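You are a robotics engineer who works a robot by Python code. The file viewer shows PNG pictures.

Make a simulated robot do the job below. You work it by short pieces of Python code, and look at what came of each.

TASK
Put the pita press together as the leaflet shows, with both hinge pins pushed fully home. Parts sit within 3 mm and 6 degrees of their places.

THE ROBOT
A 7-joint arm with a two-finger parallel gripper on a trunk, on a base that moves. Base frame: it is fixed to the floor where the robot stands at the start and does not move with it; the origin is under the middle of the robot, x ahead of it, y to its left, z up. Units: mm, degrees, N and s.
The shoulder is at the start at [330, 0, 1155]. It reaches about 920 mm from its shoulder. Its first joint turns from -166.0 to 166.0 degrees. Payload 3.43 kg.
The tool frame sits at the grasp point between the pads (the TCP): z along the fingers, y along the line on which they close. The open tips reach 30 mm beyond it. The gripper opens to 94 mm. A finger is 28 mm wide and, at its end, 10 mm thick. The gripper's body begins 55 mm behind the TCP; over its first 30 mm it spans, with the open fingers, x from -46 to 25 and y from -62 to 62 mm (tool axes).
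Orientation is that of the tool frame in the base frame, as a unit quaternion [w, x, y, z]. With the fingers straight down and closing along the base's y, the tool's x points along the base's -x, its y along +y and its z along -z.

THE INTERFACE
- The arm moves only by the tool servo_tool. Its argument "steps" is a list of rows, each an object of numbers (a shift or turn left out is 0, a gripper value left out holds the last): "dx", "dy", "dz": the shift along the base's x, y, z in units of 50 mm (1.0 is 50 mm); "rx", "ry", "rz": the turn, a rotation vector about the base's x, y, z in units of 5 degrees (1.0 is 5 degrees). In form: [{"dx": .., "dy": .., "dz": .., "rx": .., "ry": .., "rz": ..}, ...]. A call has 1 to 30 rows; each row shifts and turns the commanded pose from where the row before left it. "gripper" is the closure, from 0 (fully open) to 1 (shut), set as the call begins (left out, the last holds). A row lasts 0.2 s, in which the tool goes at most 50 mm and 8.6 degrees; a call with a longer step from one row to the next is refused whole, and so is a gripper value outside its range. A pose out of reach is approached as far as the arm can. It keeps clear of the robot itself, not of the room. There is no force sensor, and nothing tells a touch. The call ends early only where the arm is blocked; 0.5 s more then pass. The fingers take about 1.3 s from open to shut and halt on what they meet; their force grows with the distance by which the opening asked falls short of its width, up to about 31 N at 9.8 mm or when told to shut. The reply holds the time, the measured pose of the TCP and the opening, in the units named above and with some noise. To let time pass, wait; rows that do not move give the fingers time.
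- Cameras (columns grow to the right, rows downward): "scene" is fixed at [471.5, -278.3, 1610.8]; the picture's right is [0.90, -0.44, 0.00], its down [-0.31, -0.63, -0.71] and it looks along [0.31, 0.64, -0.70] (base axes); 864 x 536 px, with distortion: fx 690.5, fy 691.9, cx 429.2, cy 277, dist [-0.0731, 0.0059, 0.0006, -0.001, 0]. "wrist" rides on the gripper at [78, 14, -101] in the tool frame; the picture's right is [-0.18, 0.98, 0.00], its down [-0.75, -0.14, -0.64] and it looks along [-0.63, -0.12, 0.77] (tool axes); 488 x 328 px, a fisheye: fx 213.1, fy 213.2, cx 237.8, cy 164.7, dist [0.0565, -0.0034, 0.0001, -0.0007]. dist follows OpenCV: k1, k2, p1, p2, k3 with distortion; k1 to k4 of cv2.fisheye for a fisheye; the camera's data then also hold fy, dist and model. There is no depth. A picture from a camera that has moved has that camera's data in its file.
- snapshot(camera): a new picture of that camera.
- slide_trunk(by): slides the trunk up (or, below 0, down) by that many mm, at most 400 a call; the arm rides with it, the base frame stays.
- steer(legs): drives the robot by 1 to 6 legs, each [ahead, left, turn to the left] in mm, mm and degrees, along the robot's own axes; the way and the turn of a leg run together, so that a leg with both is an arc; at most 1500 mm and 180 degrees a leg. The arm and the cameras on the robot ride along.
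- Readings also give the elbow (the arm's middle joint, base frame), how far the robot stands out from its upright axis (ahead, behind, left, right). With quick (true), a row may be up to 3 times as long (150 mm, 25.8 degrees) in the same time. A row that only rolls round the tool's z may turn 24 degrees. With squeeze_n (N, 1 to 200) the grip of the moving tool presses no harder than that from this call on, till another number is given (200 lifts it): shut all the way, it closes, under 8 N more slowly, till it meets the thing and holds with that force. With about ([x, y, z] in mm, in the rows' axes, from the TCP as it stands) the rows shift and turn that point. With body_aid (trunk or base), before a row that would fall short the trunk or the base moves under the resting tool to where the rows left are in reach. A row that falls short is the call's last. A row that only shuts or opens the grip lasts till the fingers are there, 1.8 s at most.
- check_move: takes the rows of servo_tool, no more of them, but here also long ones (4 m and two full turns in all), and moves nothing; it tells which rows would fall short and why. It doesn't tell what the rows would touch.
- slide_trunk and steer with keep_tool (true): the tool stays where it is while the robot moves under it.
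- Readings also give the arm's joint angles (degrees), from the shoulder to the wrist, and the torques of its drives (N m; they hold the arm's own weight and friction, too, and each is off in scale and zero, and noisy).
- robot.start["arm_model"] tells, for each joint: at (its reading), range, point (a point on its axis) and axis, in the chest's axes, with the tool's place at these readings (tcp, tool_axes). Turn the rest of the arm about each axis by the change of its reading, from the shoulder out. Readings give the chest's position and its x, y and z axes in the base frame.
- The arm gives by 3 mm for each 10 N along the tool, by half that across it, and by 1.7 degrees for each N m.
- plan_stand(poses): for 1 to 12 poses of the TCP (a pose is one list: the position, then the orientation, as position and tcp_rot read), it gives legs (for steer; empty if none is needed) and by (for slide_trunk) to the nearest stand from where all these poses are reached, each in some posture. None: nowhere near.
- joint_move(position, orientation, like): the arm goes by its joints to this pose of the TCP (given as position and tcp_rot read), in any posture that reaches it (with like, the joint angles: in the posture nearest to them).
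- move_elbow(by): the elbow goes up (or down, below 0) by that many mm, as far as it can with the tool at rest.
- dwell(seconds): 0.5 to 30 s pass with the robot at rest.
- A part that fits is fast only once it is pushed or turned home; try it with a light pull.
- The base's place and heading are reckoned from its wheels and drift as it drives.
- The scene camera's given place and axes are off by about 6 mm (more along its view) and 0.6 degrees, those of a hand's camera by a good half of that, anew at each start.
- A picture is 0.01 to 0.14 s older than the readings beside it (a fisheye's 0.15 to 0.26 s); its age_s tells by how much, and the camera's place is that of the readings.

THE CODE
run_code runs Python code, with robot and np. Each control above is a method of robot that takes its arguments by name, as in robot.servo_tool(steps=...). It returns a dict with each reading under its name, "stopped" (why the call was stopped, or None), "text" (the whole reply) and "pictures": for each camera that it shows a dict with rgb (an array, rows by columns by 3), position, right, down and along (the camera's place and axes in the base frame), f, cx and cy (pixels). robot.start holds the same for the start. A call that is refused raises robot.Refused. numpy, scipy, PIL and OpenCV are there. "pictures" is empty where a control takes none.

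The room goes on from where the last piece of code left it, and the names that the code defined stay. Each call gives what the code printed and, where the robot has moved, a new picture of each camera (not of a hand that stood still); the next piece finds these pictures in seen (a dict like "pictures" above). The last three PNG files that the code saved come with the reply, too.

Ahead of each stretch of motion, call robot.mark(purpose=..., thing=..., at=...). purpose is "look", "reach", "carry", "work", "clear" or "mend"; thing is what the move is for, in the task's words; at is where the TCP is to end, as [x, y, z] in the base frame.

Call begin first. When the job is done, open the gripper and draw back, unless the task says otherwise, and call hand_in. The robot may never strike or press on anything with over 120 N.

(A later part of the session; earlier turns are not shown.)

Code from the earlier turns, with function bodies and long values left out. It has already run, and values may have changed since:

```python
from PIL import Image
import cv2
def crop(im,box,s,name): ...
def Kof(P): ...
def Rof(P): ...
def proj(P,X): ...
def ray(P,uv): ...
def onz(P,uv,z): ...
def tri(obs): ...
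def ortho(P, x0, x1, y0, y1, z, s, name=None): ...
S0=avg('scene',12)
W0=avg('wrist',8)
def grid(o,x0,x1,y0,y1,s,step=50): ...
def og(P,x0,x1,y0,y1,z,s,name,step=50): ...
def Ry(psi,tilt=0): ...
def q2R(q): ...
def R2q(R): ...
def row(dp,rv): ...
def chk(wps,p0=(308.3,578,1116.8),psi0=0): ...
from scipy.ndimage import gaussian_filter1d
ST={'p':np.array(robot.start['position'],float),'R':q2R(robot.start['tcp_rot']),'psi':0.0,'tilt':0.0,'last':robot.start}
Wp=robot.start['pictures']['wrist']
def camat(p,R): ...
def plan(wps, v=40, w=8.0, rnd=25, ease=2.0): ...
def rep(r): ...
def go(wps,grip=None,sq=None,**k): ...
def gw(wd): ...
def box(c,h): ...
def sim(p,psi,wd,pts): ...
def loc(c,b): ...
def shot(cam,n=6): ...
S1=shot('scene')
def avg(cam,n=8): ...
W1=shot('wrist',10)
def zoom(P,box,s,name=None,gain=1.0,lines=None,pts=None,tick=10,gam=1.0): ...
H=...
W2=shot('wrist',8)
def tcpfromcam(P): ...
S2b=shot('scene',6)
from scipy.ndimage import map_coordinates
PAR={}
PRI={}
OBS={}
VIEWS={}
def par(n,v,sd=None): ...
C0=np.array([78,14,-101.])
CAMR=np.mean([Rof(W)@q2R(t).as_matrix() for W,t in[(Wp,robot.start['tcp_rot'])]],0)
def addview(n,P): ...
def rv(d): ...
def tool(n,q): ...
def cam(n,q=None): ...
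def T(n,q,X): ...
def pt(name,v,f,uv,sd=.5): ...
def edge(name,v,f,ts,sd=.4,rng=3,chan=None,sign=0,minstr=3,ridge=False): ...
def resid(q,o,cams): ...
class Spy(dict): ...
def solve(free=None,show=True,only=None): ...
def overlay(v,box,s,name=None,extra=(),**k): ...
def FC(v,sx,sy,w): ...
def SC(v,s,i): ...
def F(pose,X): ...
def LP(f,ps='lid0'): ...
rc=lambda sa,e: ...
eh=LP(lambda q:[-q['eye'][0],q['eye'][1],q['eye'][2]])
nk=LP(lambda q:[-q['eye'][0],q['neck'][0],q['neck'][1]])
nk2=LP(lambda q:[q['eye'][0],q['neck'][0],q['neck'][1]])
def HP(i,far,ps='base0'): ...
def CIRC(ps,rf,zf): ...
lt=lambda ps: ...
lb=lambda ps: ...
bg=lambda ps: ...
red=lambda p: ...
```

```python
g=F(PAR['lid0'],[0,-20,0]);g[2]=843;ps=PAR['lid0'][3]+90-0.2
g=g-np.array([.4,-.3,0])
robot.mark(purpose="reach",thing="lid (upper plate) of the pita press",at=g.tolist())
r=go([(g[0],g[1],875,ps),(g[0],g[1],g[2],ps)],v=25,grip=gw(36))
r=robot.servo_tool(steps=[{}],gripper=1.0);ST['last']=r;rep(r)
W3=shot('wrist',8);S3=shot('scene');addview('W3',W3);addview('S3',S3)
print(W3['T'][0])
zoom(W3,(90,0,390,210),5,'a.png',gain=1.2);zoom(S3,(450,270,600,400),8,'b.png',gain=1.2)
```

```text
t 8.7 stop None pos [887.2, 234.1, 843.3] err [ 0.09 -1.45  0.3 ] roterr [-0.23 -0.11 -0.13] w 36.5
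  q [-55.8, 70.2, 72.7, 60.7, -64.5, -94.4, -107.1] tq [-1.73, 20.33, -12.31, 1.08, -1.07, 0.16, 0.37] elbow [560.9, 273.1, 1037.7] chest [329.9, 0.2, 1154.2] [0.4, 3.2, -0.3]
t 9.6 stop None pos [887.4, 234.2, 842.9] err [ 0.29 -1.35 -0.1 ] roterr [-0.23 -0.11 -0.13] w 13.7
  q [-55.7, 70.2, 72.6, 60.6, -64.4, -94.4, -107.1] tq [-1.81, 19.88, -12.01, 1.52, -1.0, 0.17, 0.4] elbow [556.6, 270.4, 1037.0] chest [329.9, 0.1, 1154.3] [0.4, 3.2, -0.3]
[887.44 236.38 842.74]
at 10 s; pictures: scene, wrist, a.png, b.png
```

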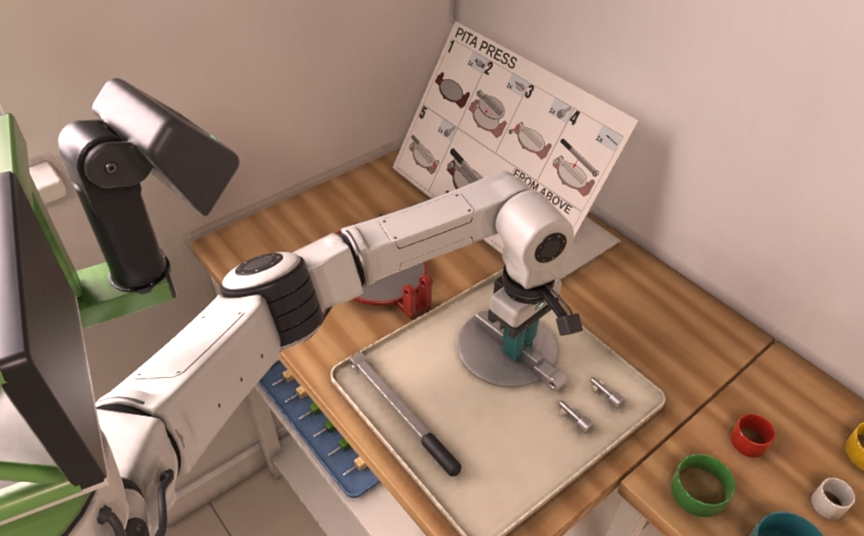

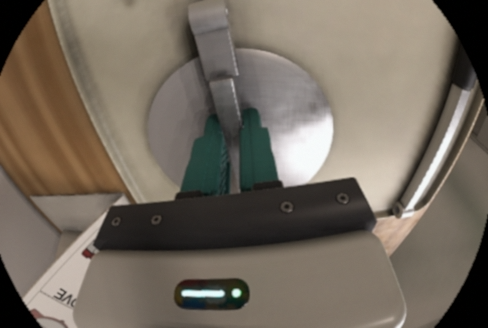

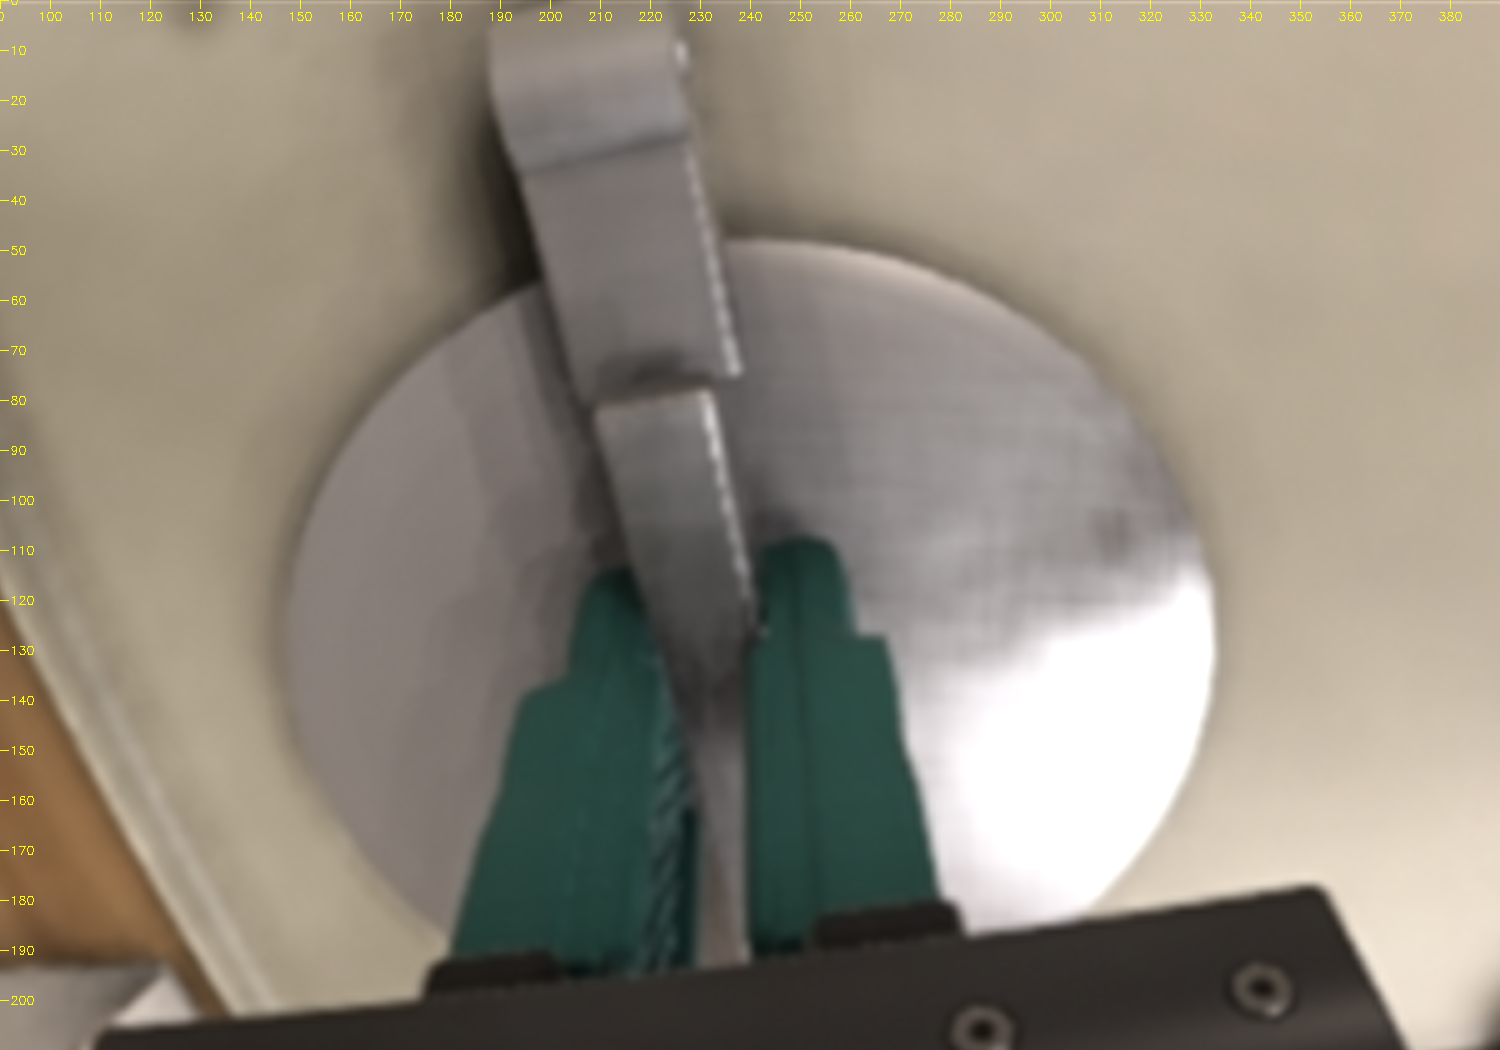

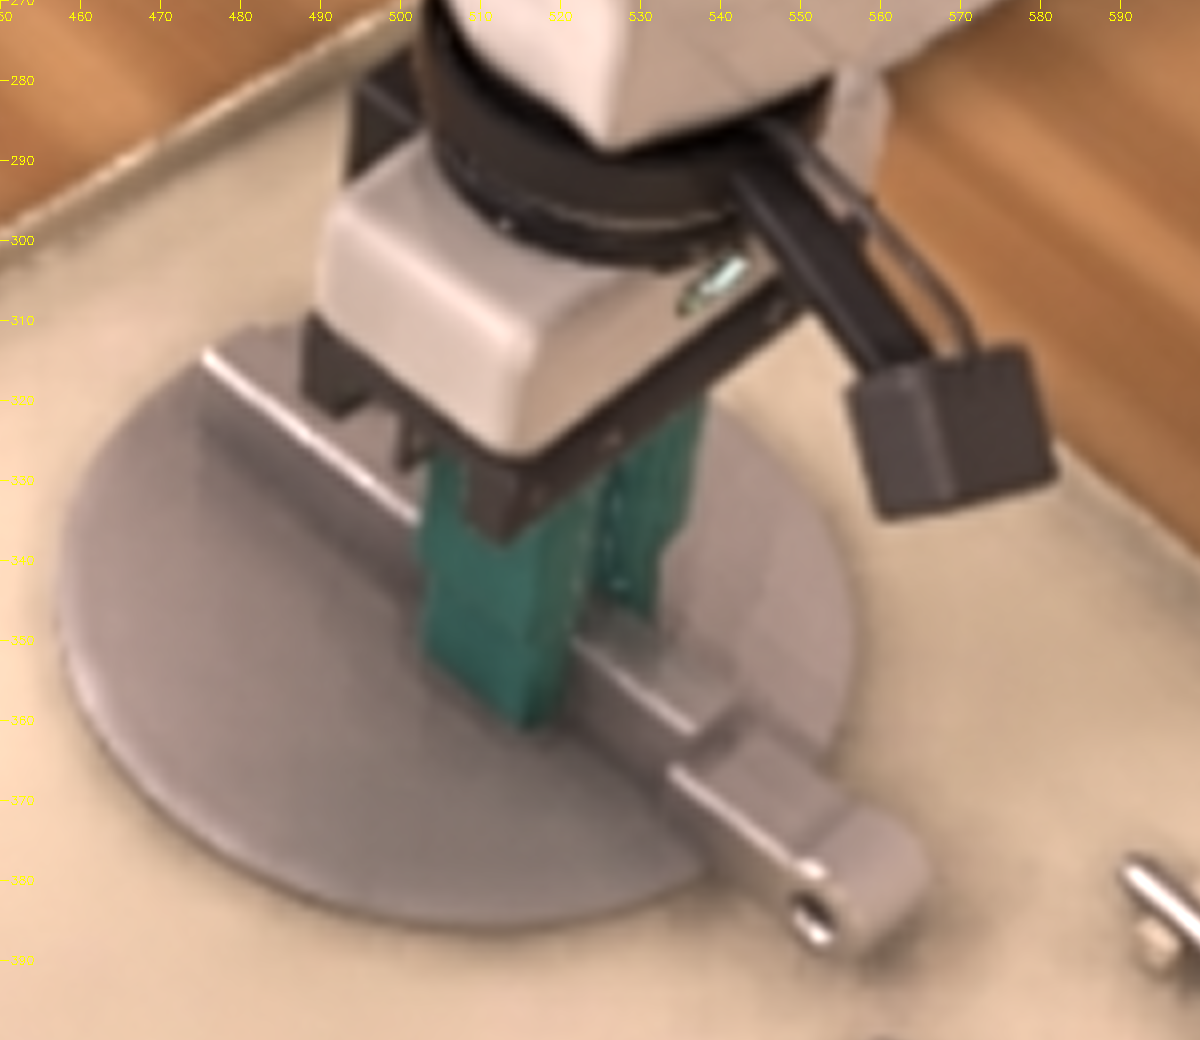

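```python
par('lid1',PAR['lid0']);OBS['lz']=('x',None,lambda q:q['lid1'][2]-q['lid0'][2],None,.1)
def LINE(ps,a,z): return lambda q,t:F(q[ps],np.c_[np.full(len(t),a(q)),t,np.full(len(t),z(q))])
for rg in (3,1.5):
    print(edge('ld3a','W3',lt('lid1'),np.r_[-70:25:5],rng=rg),edge('ld3b','W3',lt('lid1'),np.r_[200:262:5],rng=rg),
      edge('ls3a','S3',lt('lid1'),np.r_[-40:-10:6,110:135:6],rng=rg),edge('ls3b','S3',lb('lid1'),np.r_[175:250:6],rng=rg,sign=-1,sd=.8))
    pt('r3a','W3',LP(rc(1,0),'lid1'),(209,81));pt('r3b','W3',LP(rc(-1,0),'lid1'),(232,77.7))
    pt('r3e','S3',LP(rc(-1,1),'lid1'),(475.3,314.3));pt('r3g','S3',LP(rc(-1,0),'lid1'),(536.7,362))
    pt('nk30','W3',LP(lambda q:[-q['eye'][0],q['neck'][0],q['neck'][1]],'lid1'),(238.5,75.3));pt('nk31','S3',LP(lambda q:[-q['eye'][0],q['neck'][0],q['neck'][1]],'lid1'),(533.5,366))
    pt('eh3','S3',LP(lambda q:[-q['eye'][0],q['eye'][1],q['eye'][2]],'lid1'),(551.6,384.7))
    pt('led3','S3',lambda q:T('W3',q,q['led']),(536.7,307.3),.7)
    if 'base1' not in PAR: par('base1',PAR['base0']+[55,-24,0,0])
    OBS['bz']=('x',None,lambda q:q['base1'][2]-q['base0'][2],None,.05)
    print(edge('bd2','S2',bg('base1'),np.r_[-60:25:6,160:245:6],rng=rg+1,chan=red,sign=-1,sd=.3))
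    pt('h2tn','S2',HP(1,0,'base1'),(406.2,293.3));pt('h2tf','S2',HP(1,1,'base1'),(422.8,283.8))
    solve(show=rg<2)
overlay('S2',(330,230,440,330),12,'b.png',gain=1.3);overlay('W3',(130,0,350,200),6,'c.png',gain=1.3)
```

```text
18 13 10 13
30
16 12 10 13
30
wm [-2.39  2.01 -1.99  0.24 -0.16 -0.2 ] +- [0.66 0.28 0.97 0.09 0.13 0.12]
sm [ 9.69  4.18  3.41  0.32 -0.45  0.16] +- [2.43 1.96 2.77 0.1  0.13 0.1 ]
v_W0 [0. 0. 0. 0. 0. 0.] +- [0.5 0.5 0.5 0.1 0.1 0.1]
v_W1 [-0.07  0.09 -0.42  0.05  0.06  0.03] +- [0.47 0.48 0.43 0.09 0.09 0.09]
v_W2 [-0.33  0.44  0.24  0.07  0.05 -0.02] +- [0.37 0.38 0.37 0.09 0.09 0.1 ]
fing [13.41 30.02  0.63] +- [0.28 0.49 0.27]
screw [ 24.27 -63.7   21.26  38.75] +- [0.6  0.93 0.26 0.41]
led [ 25.76   6.41 -88.36] +- [0.72 0.26 0.97]
lid0 [881.38 254.97 808.35  16.65] +- [0.4  0.56 0.99 0.21]
lidd [74.79  6.07] +- [0.24 0.6 ]
rib [  6.63  20.98 -61.69  61.19] +- [0.14 0.51 0.29 0.45]
eye [  9.88 -95.06   3.97  11.  ] +- [  0.26   0.63   0.95 100.  ]
neck [-59.91  12.83] +- [0.4  1.04]
base0 [717.61 495.45 821.32  11.89] +- [0.59 0.51 0.9  0.26]
hole [ 94.65  12.26 -95.83  34.64  20.44 -10.66] +- [0.77 1.33 0.42 0.55 0.44 0.49]
based [69.73] +- [0.18]
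v_W3 [ 0.34 -0.49  0.21 -0.02 -0.05 -0.03] +- [0.38 0.39 0.38 0.09 0.1  0.1 ]
lid1 [882.3  255.43 808.35  16.38] +- [0.4  0.55 0.99 0.23]
base1 [771.05 473.59 821.32  12.94] +- [0.53 0.54 0.9  0.45]
f1 0.1; f2 0.2; f3 0.4; f4 0.2; f5 0.1; f6 0.8; f7 0.1; f8 0.1; f9 0.2; sw0 0.3; sw1 0.1; sw2 0.2; sw3 0.2; ss0 0.1; ss1 0.1; ss2 0.3; led0 0.0; led1 0.7; led2 0.5; riba 0.3; ribb 0.3; ribc 0.2; ribd 0.6; ribe 0.1; ribf 0.4; ribg 0.2; ribh 0.4; ribi 0.1; ribj 0.7; eh0 0.1; eh1 0.7; nk0 0.2; nk1 0.4; nk2 0.6; h0sn 0.2; h1sn 0.0; h0sf 0.2; h1sf 0.2; h0tn 0.2; h1tn 0.0; h0tf 0.3; h1tf 0.1; hsym 1.2; ld2a 0.8; ld2b 0.5; ld2c 0.1; ld0a 0.2; ld0b 0.3; ld1a 0.2; ld1b 0.3; bd0 0.2; bd1 0.2; lz 0.0; ld3a 0.3; ld3b 0.6; ls3a 1.0; ls3b 0.5; r3a 0.6; r3b 0.3; r3e 0.4; r3g 0.3; nk30 0.1; nk31 0.3; eh3 0.3; led3 0.2; bz 0.0; bd2 0.4; h2tn 0.3; h2tf 0.3
at 10 s; pictures: b.png, c.png
```

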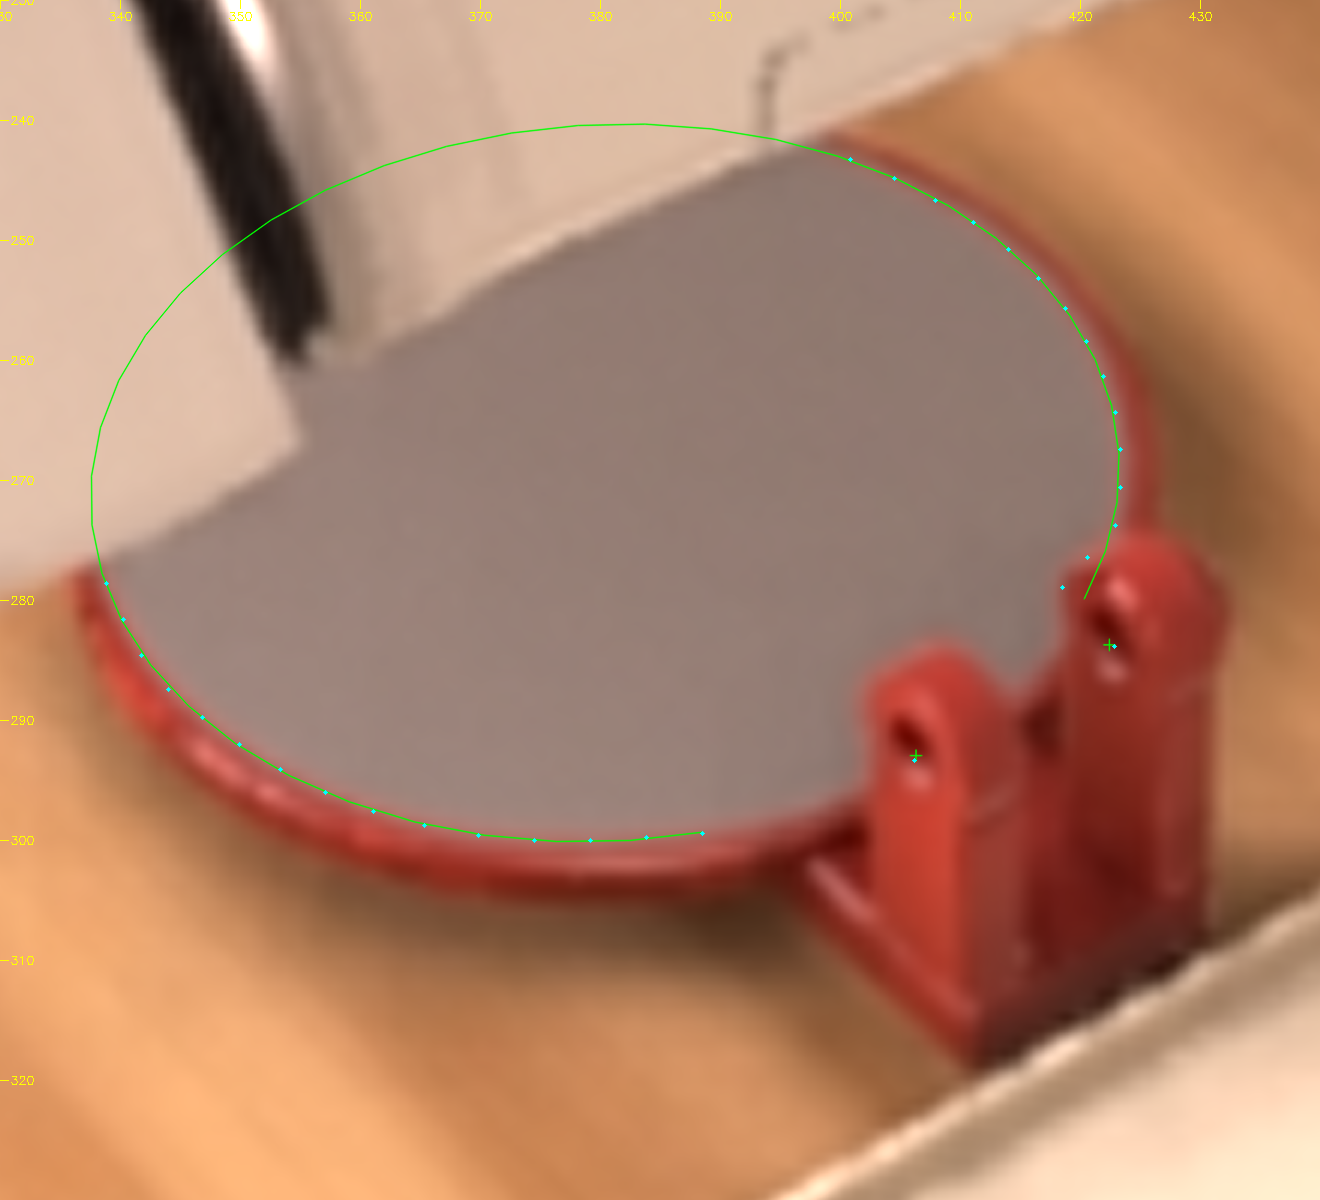

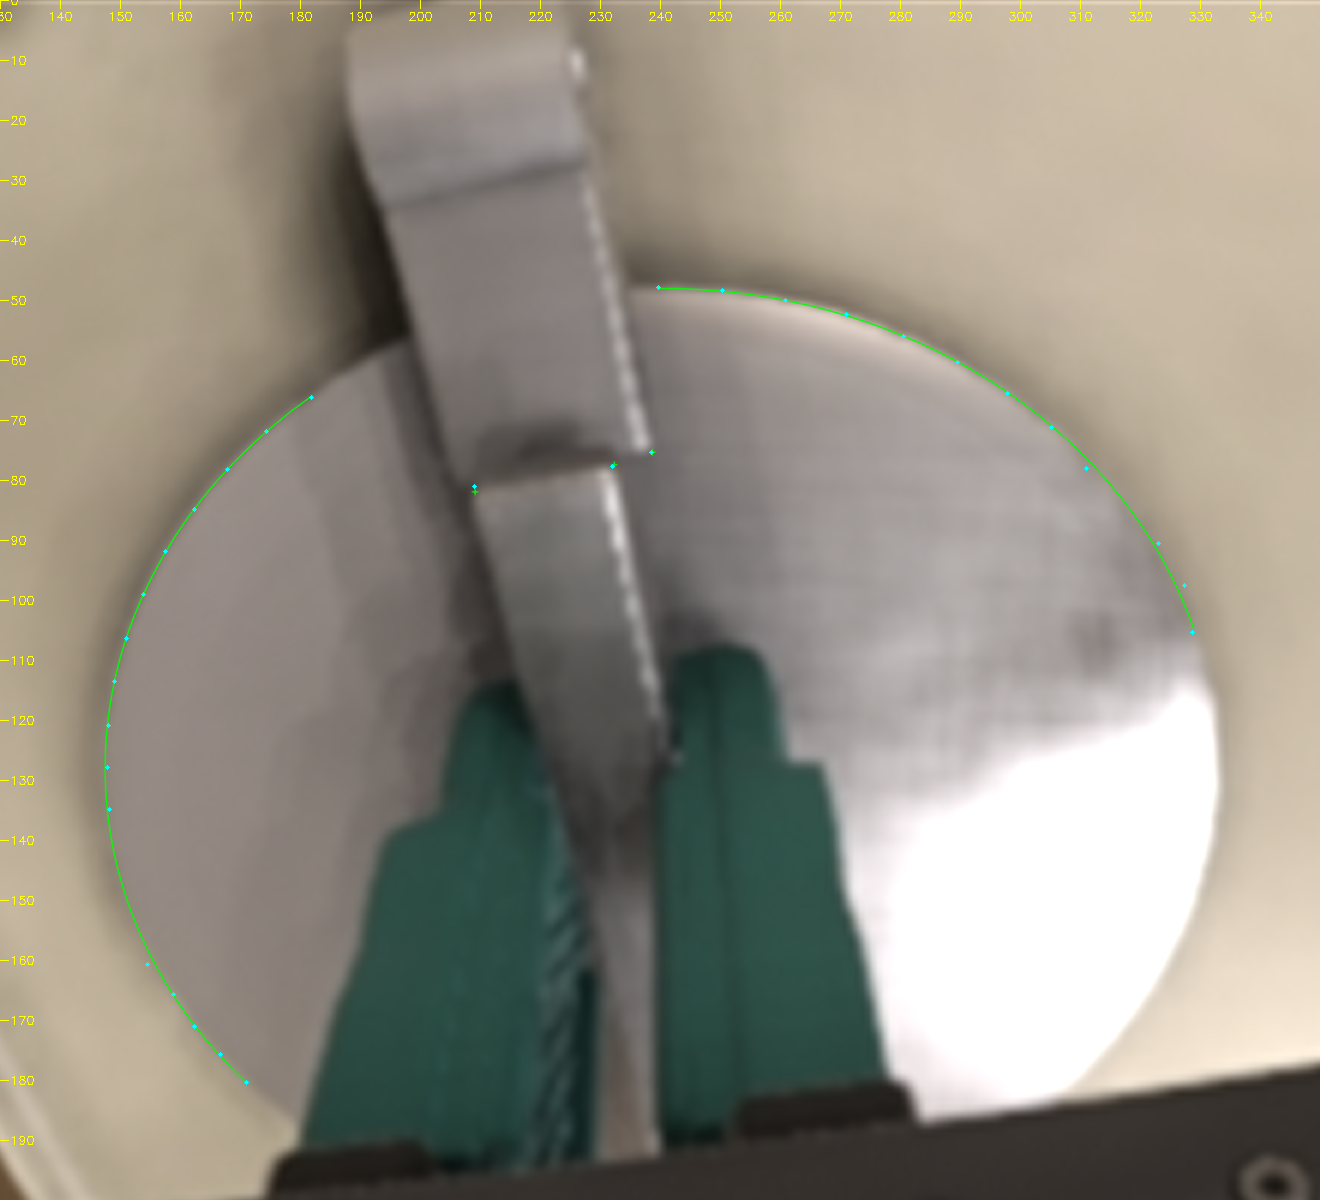

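```python
p,R=tool('W3',PAR);print('lid in tool',(PAR['lid1'][:3]-p)@R, 'yaw tool',np.degrees(np.arctan2(-R[1,0],-R[0,0])))
g=F(PAR['base1'],[0,19.8,0]);ps=PAR['base1'][3]-90
robot.mark(purpose="carry",thing="lid (upper plate) of the pita press",at=[g[0],g[1],863])
p0=ST['p'].copy()
r=go([(p0[0],p0[1],880,ST['psi']),(870,275,935,85),(g[0]+4,g[1]-10,940,ps+12),(g[0],g[1],925,ps),(g[0],g[1],896,ps)],v=32,w=8.2,ease=1.5)
W4=shot('wrist',8);S4=shot('scene');addview('W4',W4);addview('S4',S4)
print(W4['T'][0])
zoom(W4,(90,0,390,210),5,'a.png',gain=1.2);zoom(S4,(310,170,460,330),8,'b.png',gain=1.2)
```

```text
lid in tool [-20.43  -0.16  34.52] yaw tool 106.24447946317919
t 15.4 stop None pos [767.8, 492.5, 895.8] err [ 1.18 -0.39 -0.2 ] roterr [0.16 0.02 0.13] w 13.7
  q [-72.4, 78.8, 70.7, 42.3, -68.1, -94.3, 109.7] tq [-1.64, 24.93, -12.48, 1.37, -1.2, 0.19, 0.37] elbow [473.6, 339.2, 1091.1] chest [329.9, 1.1, 1151.5] [0.4, 3.2, -0.3]
[768.77 491.72 896.64]
at 15 s; pictures: scene, wrist, a.png, b.png
```

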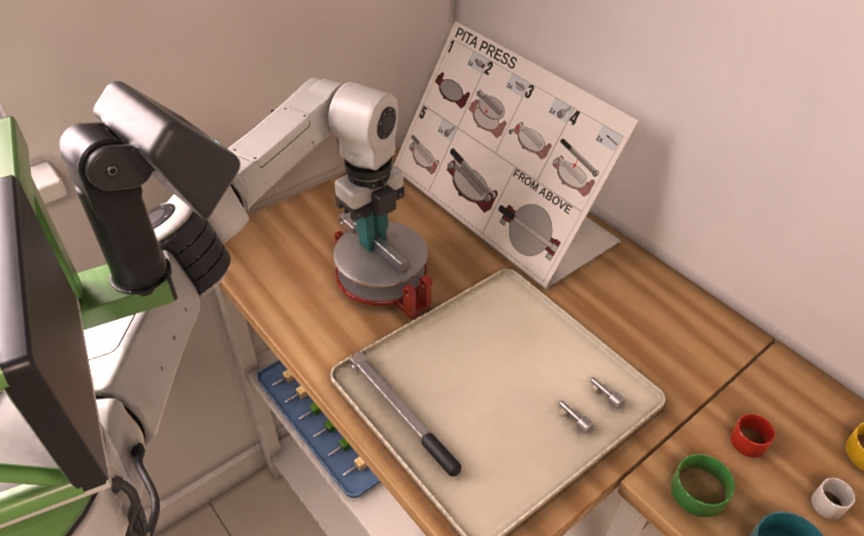

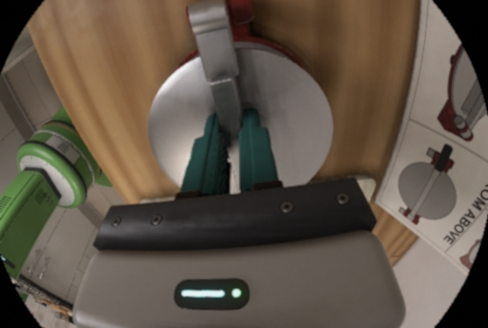

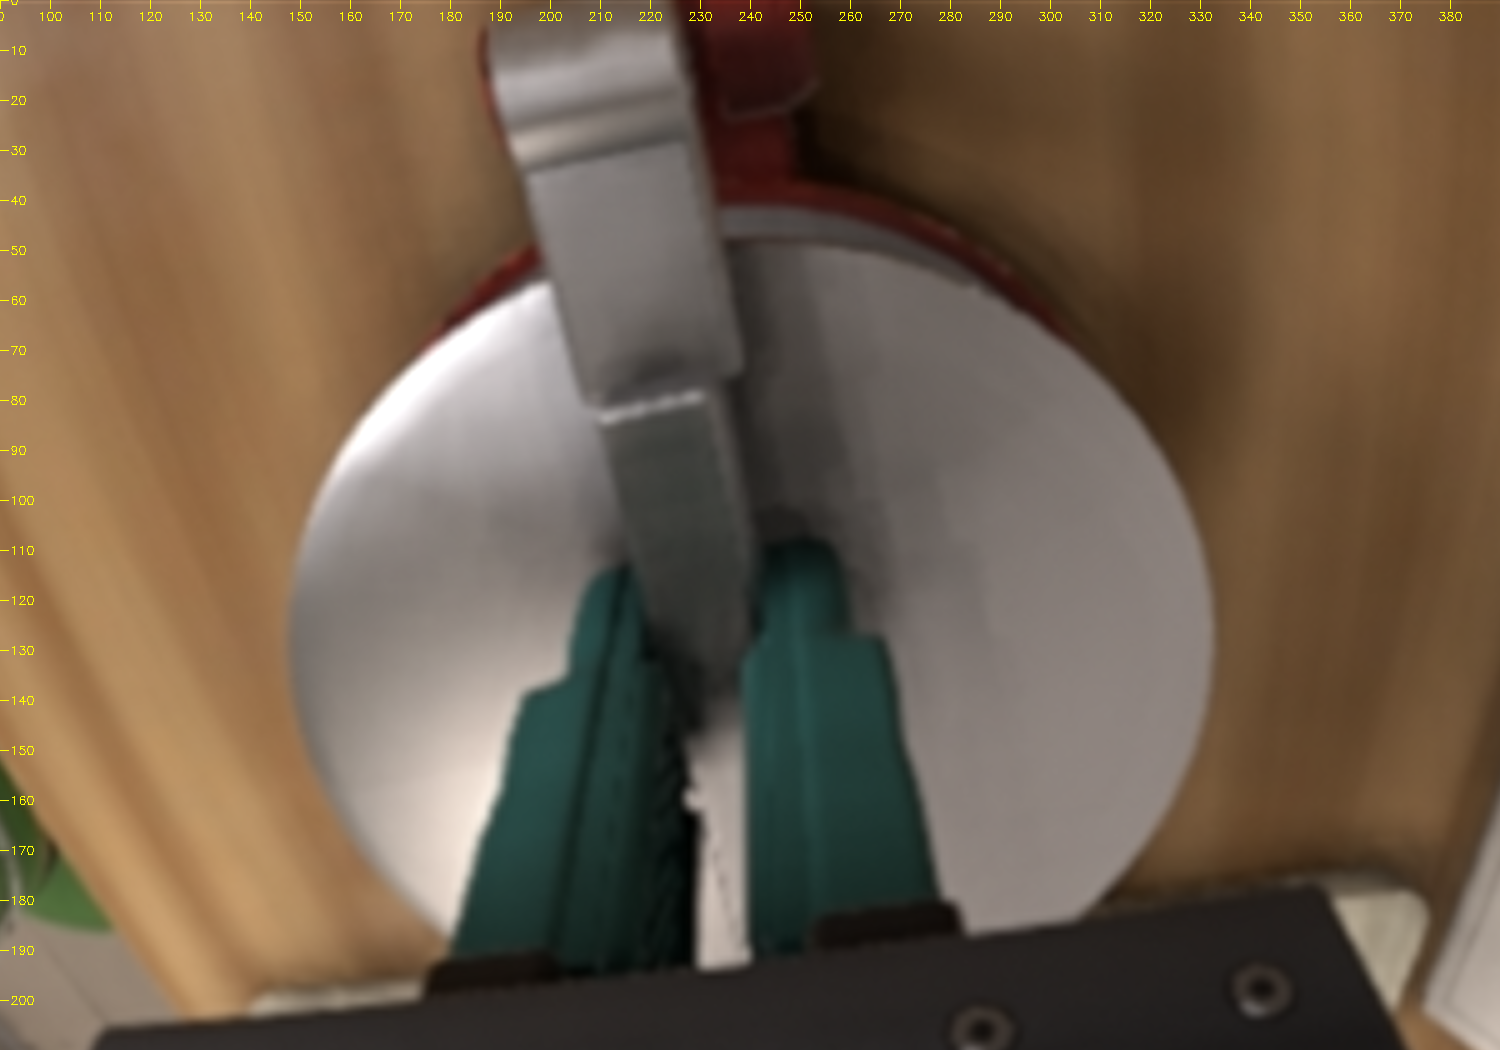

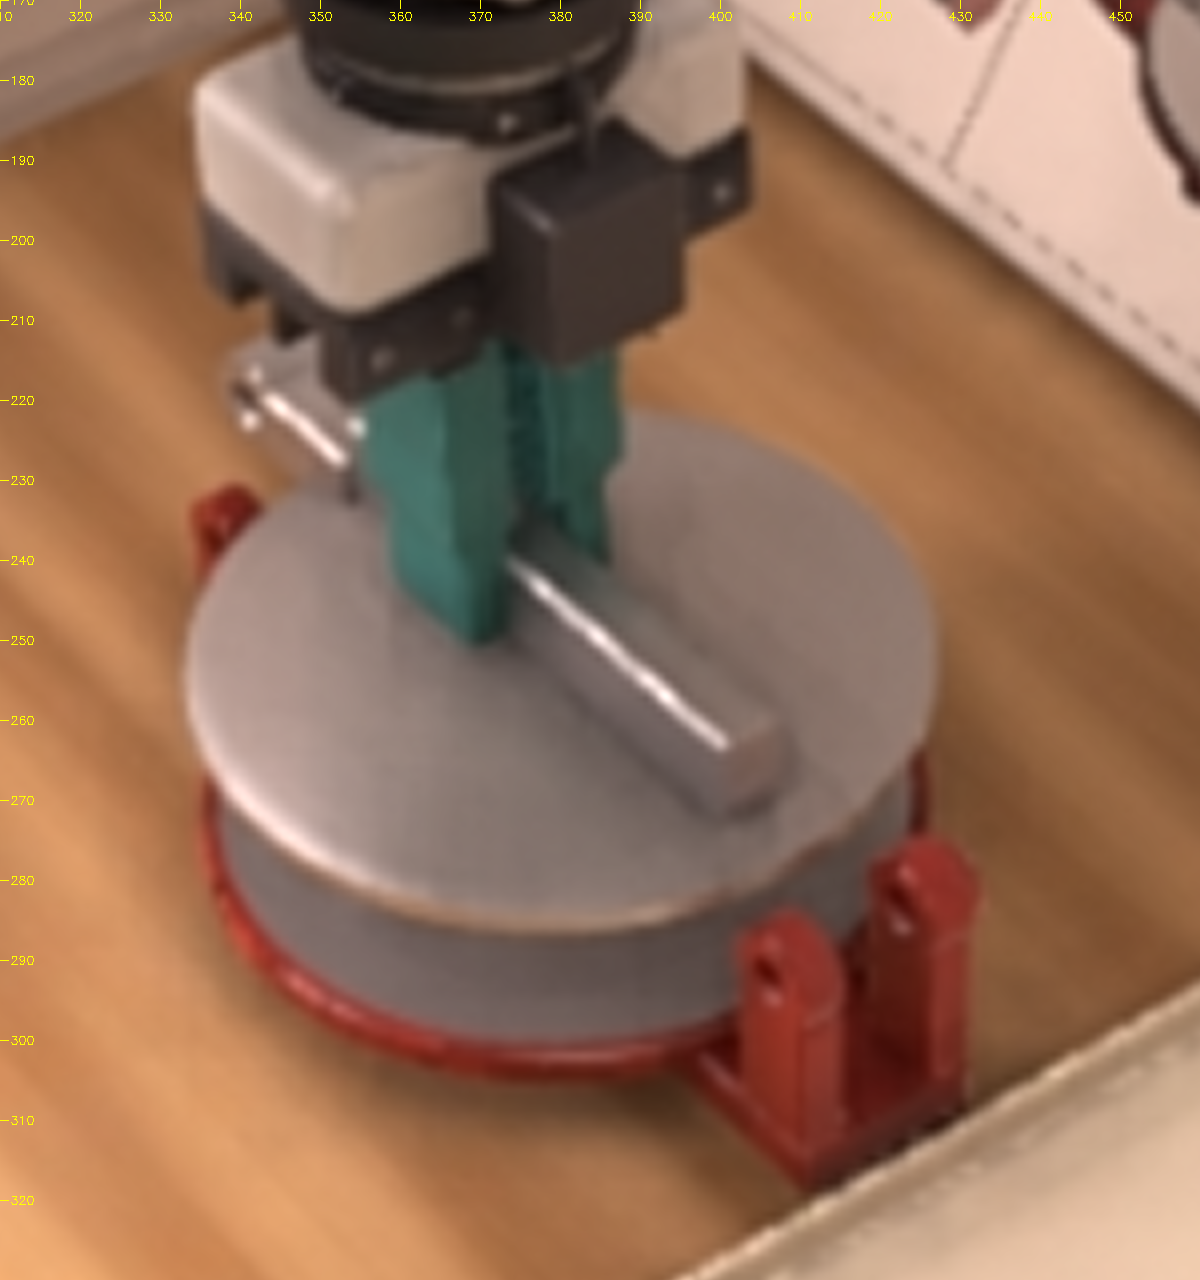

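```python
par('ear',[11,11],[3,3]) # radius short, tall
def EAR(ps,i,a): # a: 0 near outer,1 near inner,2 far inner,3 far outer
    def f(q,t):
        h=q['hole'];av=[-h[4],h[5],-h[5],h[4]][a];t=np.radians(t)
        return F(q[ps],np.c_[np.full(len(t),av),h[2*i]+q['ear'][i]*np.cos(t),h[2*i+1]+q['ear'][i]*np.sin(t)])
    return f
tt=np.linspace(-30,210,40)
def forkwire(ps): return [EAR(ps,i,a)(PAR,tt) for i in(0,1) for a in range(4)]+[bg(ps)(PAR,np.linspace(0,360,90))]
a=overlay('W4',(175,0,275,60),15,extra=forkwire('base1'),gain=2.2,gam=.8);b=zoom(W4,(175,0,275,60),15,gain=2.2,gam=.8)
Image.fromarray(np.vstack([a,b])).save('a.png')
Image.fromarray(np.hstack([overlay('W1',(128,88,188,160),12,gain=1.7,extra=forkwire('base0')),overlay('W1',(280,66,340,138),12,gain=1.7,extra=forkwire('base0'))])).save('b.png')
Image.fromarray(np.hstack([overlay('S0',(295,215,345,275),14,gain=1.5,extra=forkwire('base0')),overlay('S4',(325,205,375,265),14,gain=1.5,extra=forkwire('base1'))])).save('c.png')
```

```text
at 15 s; pictures: a.png, b.png, c.png
```

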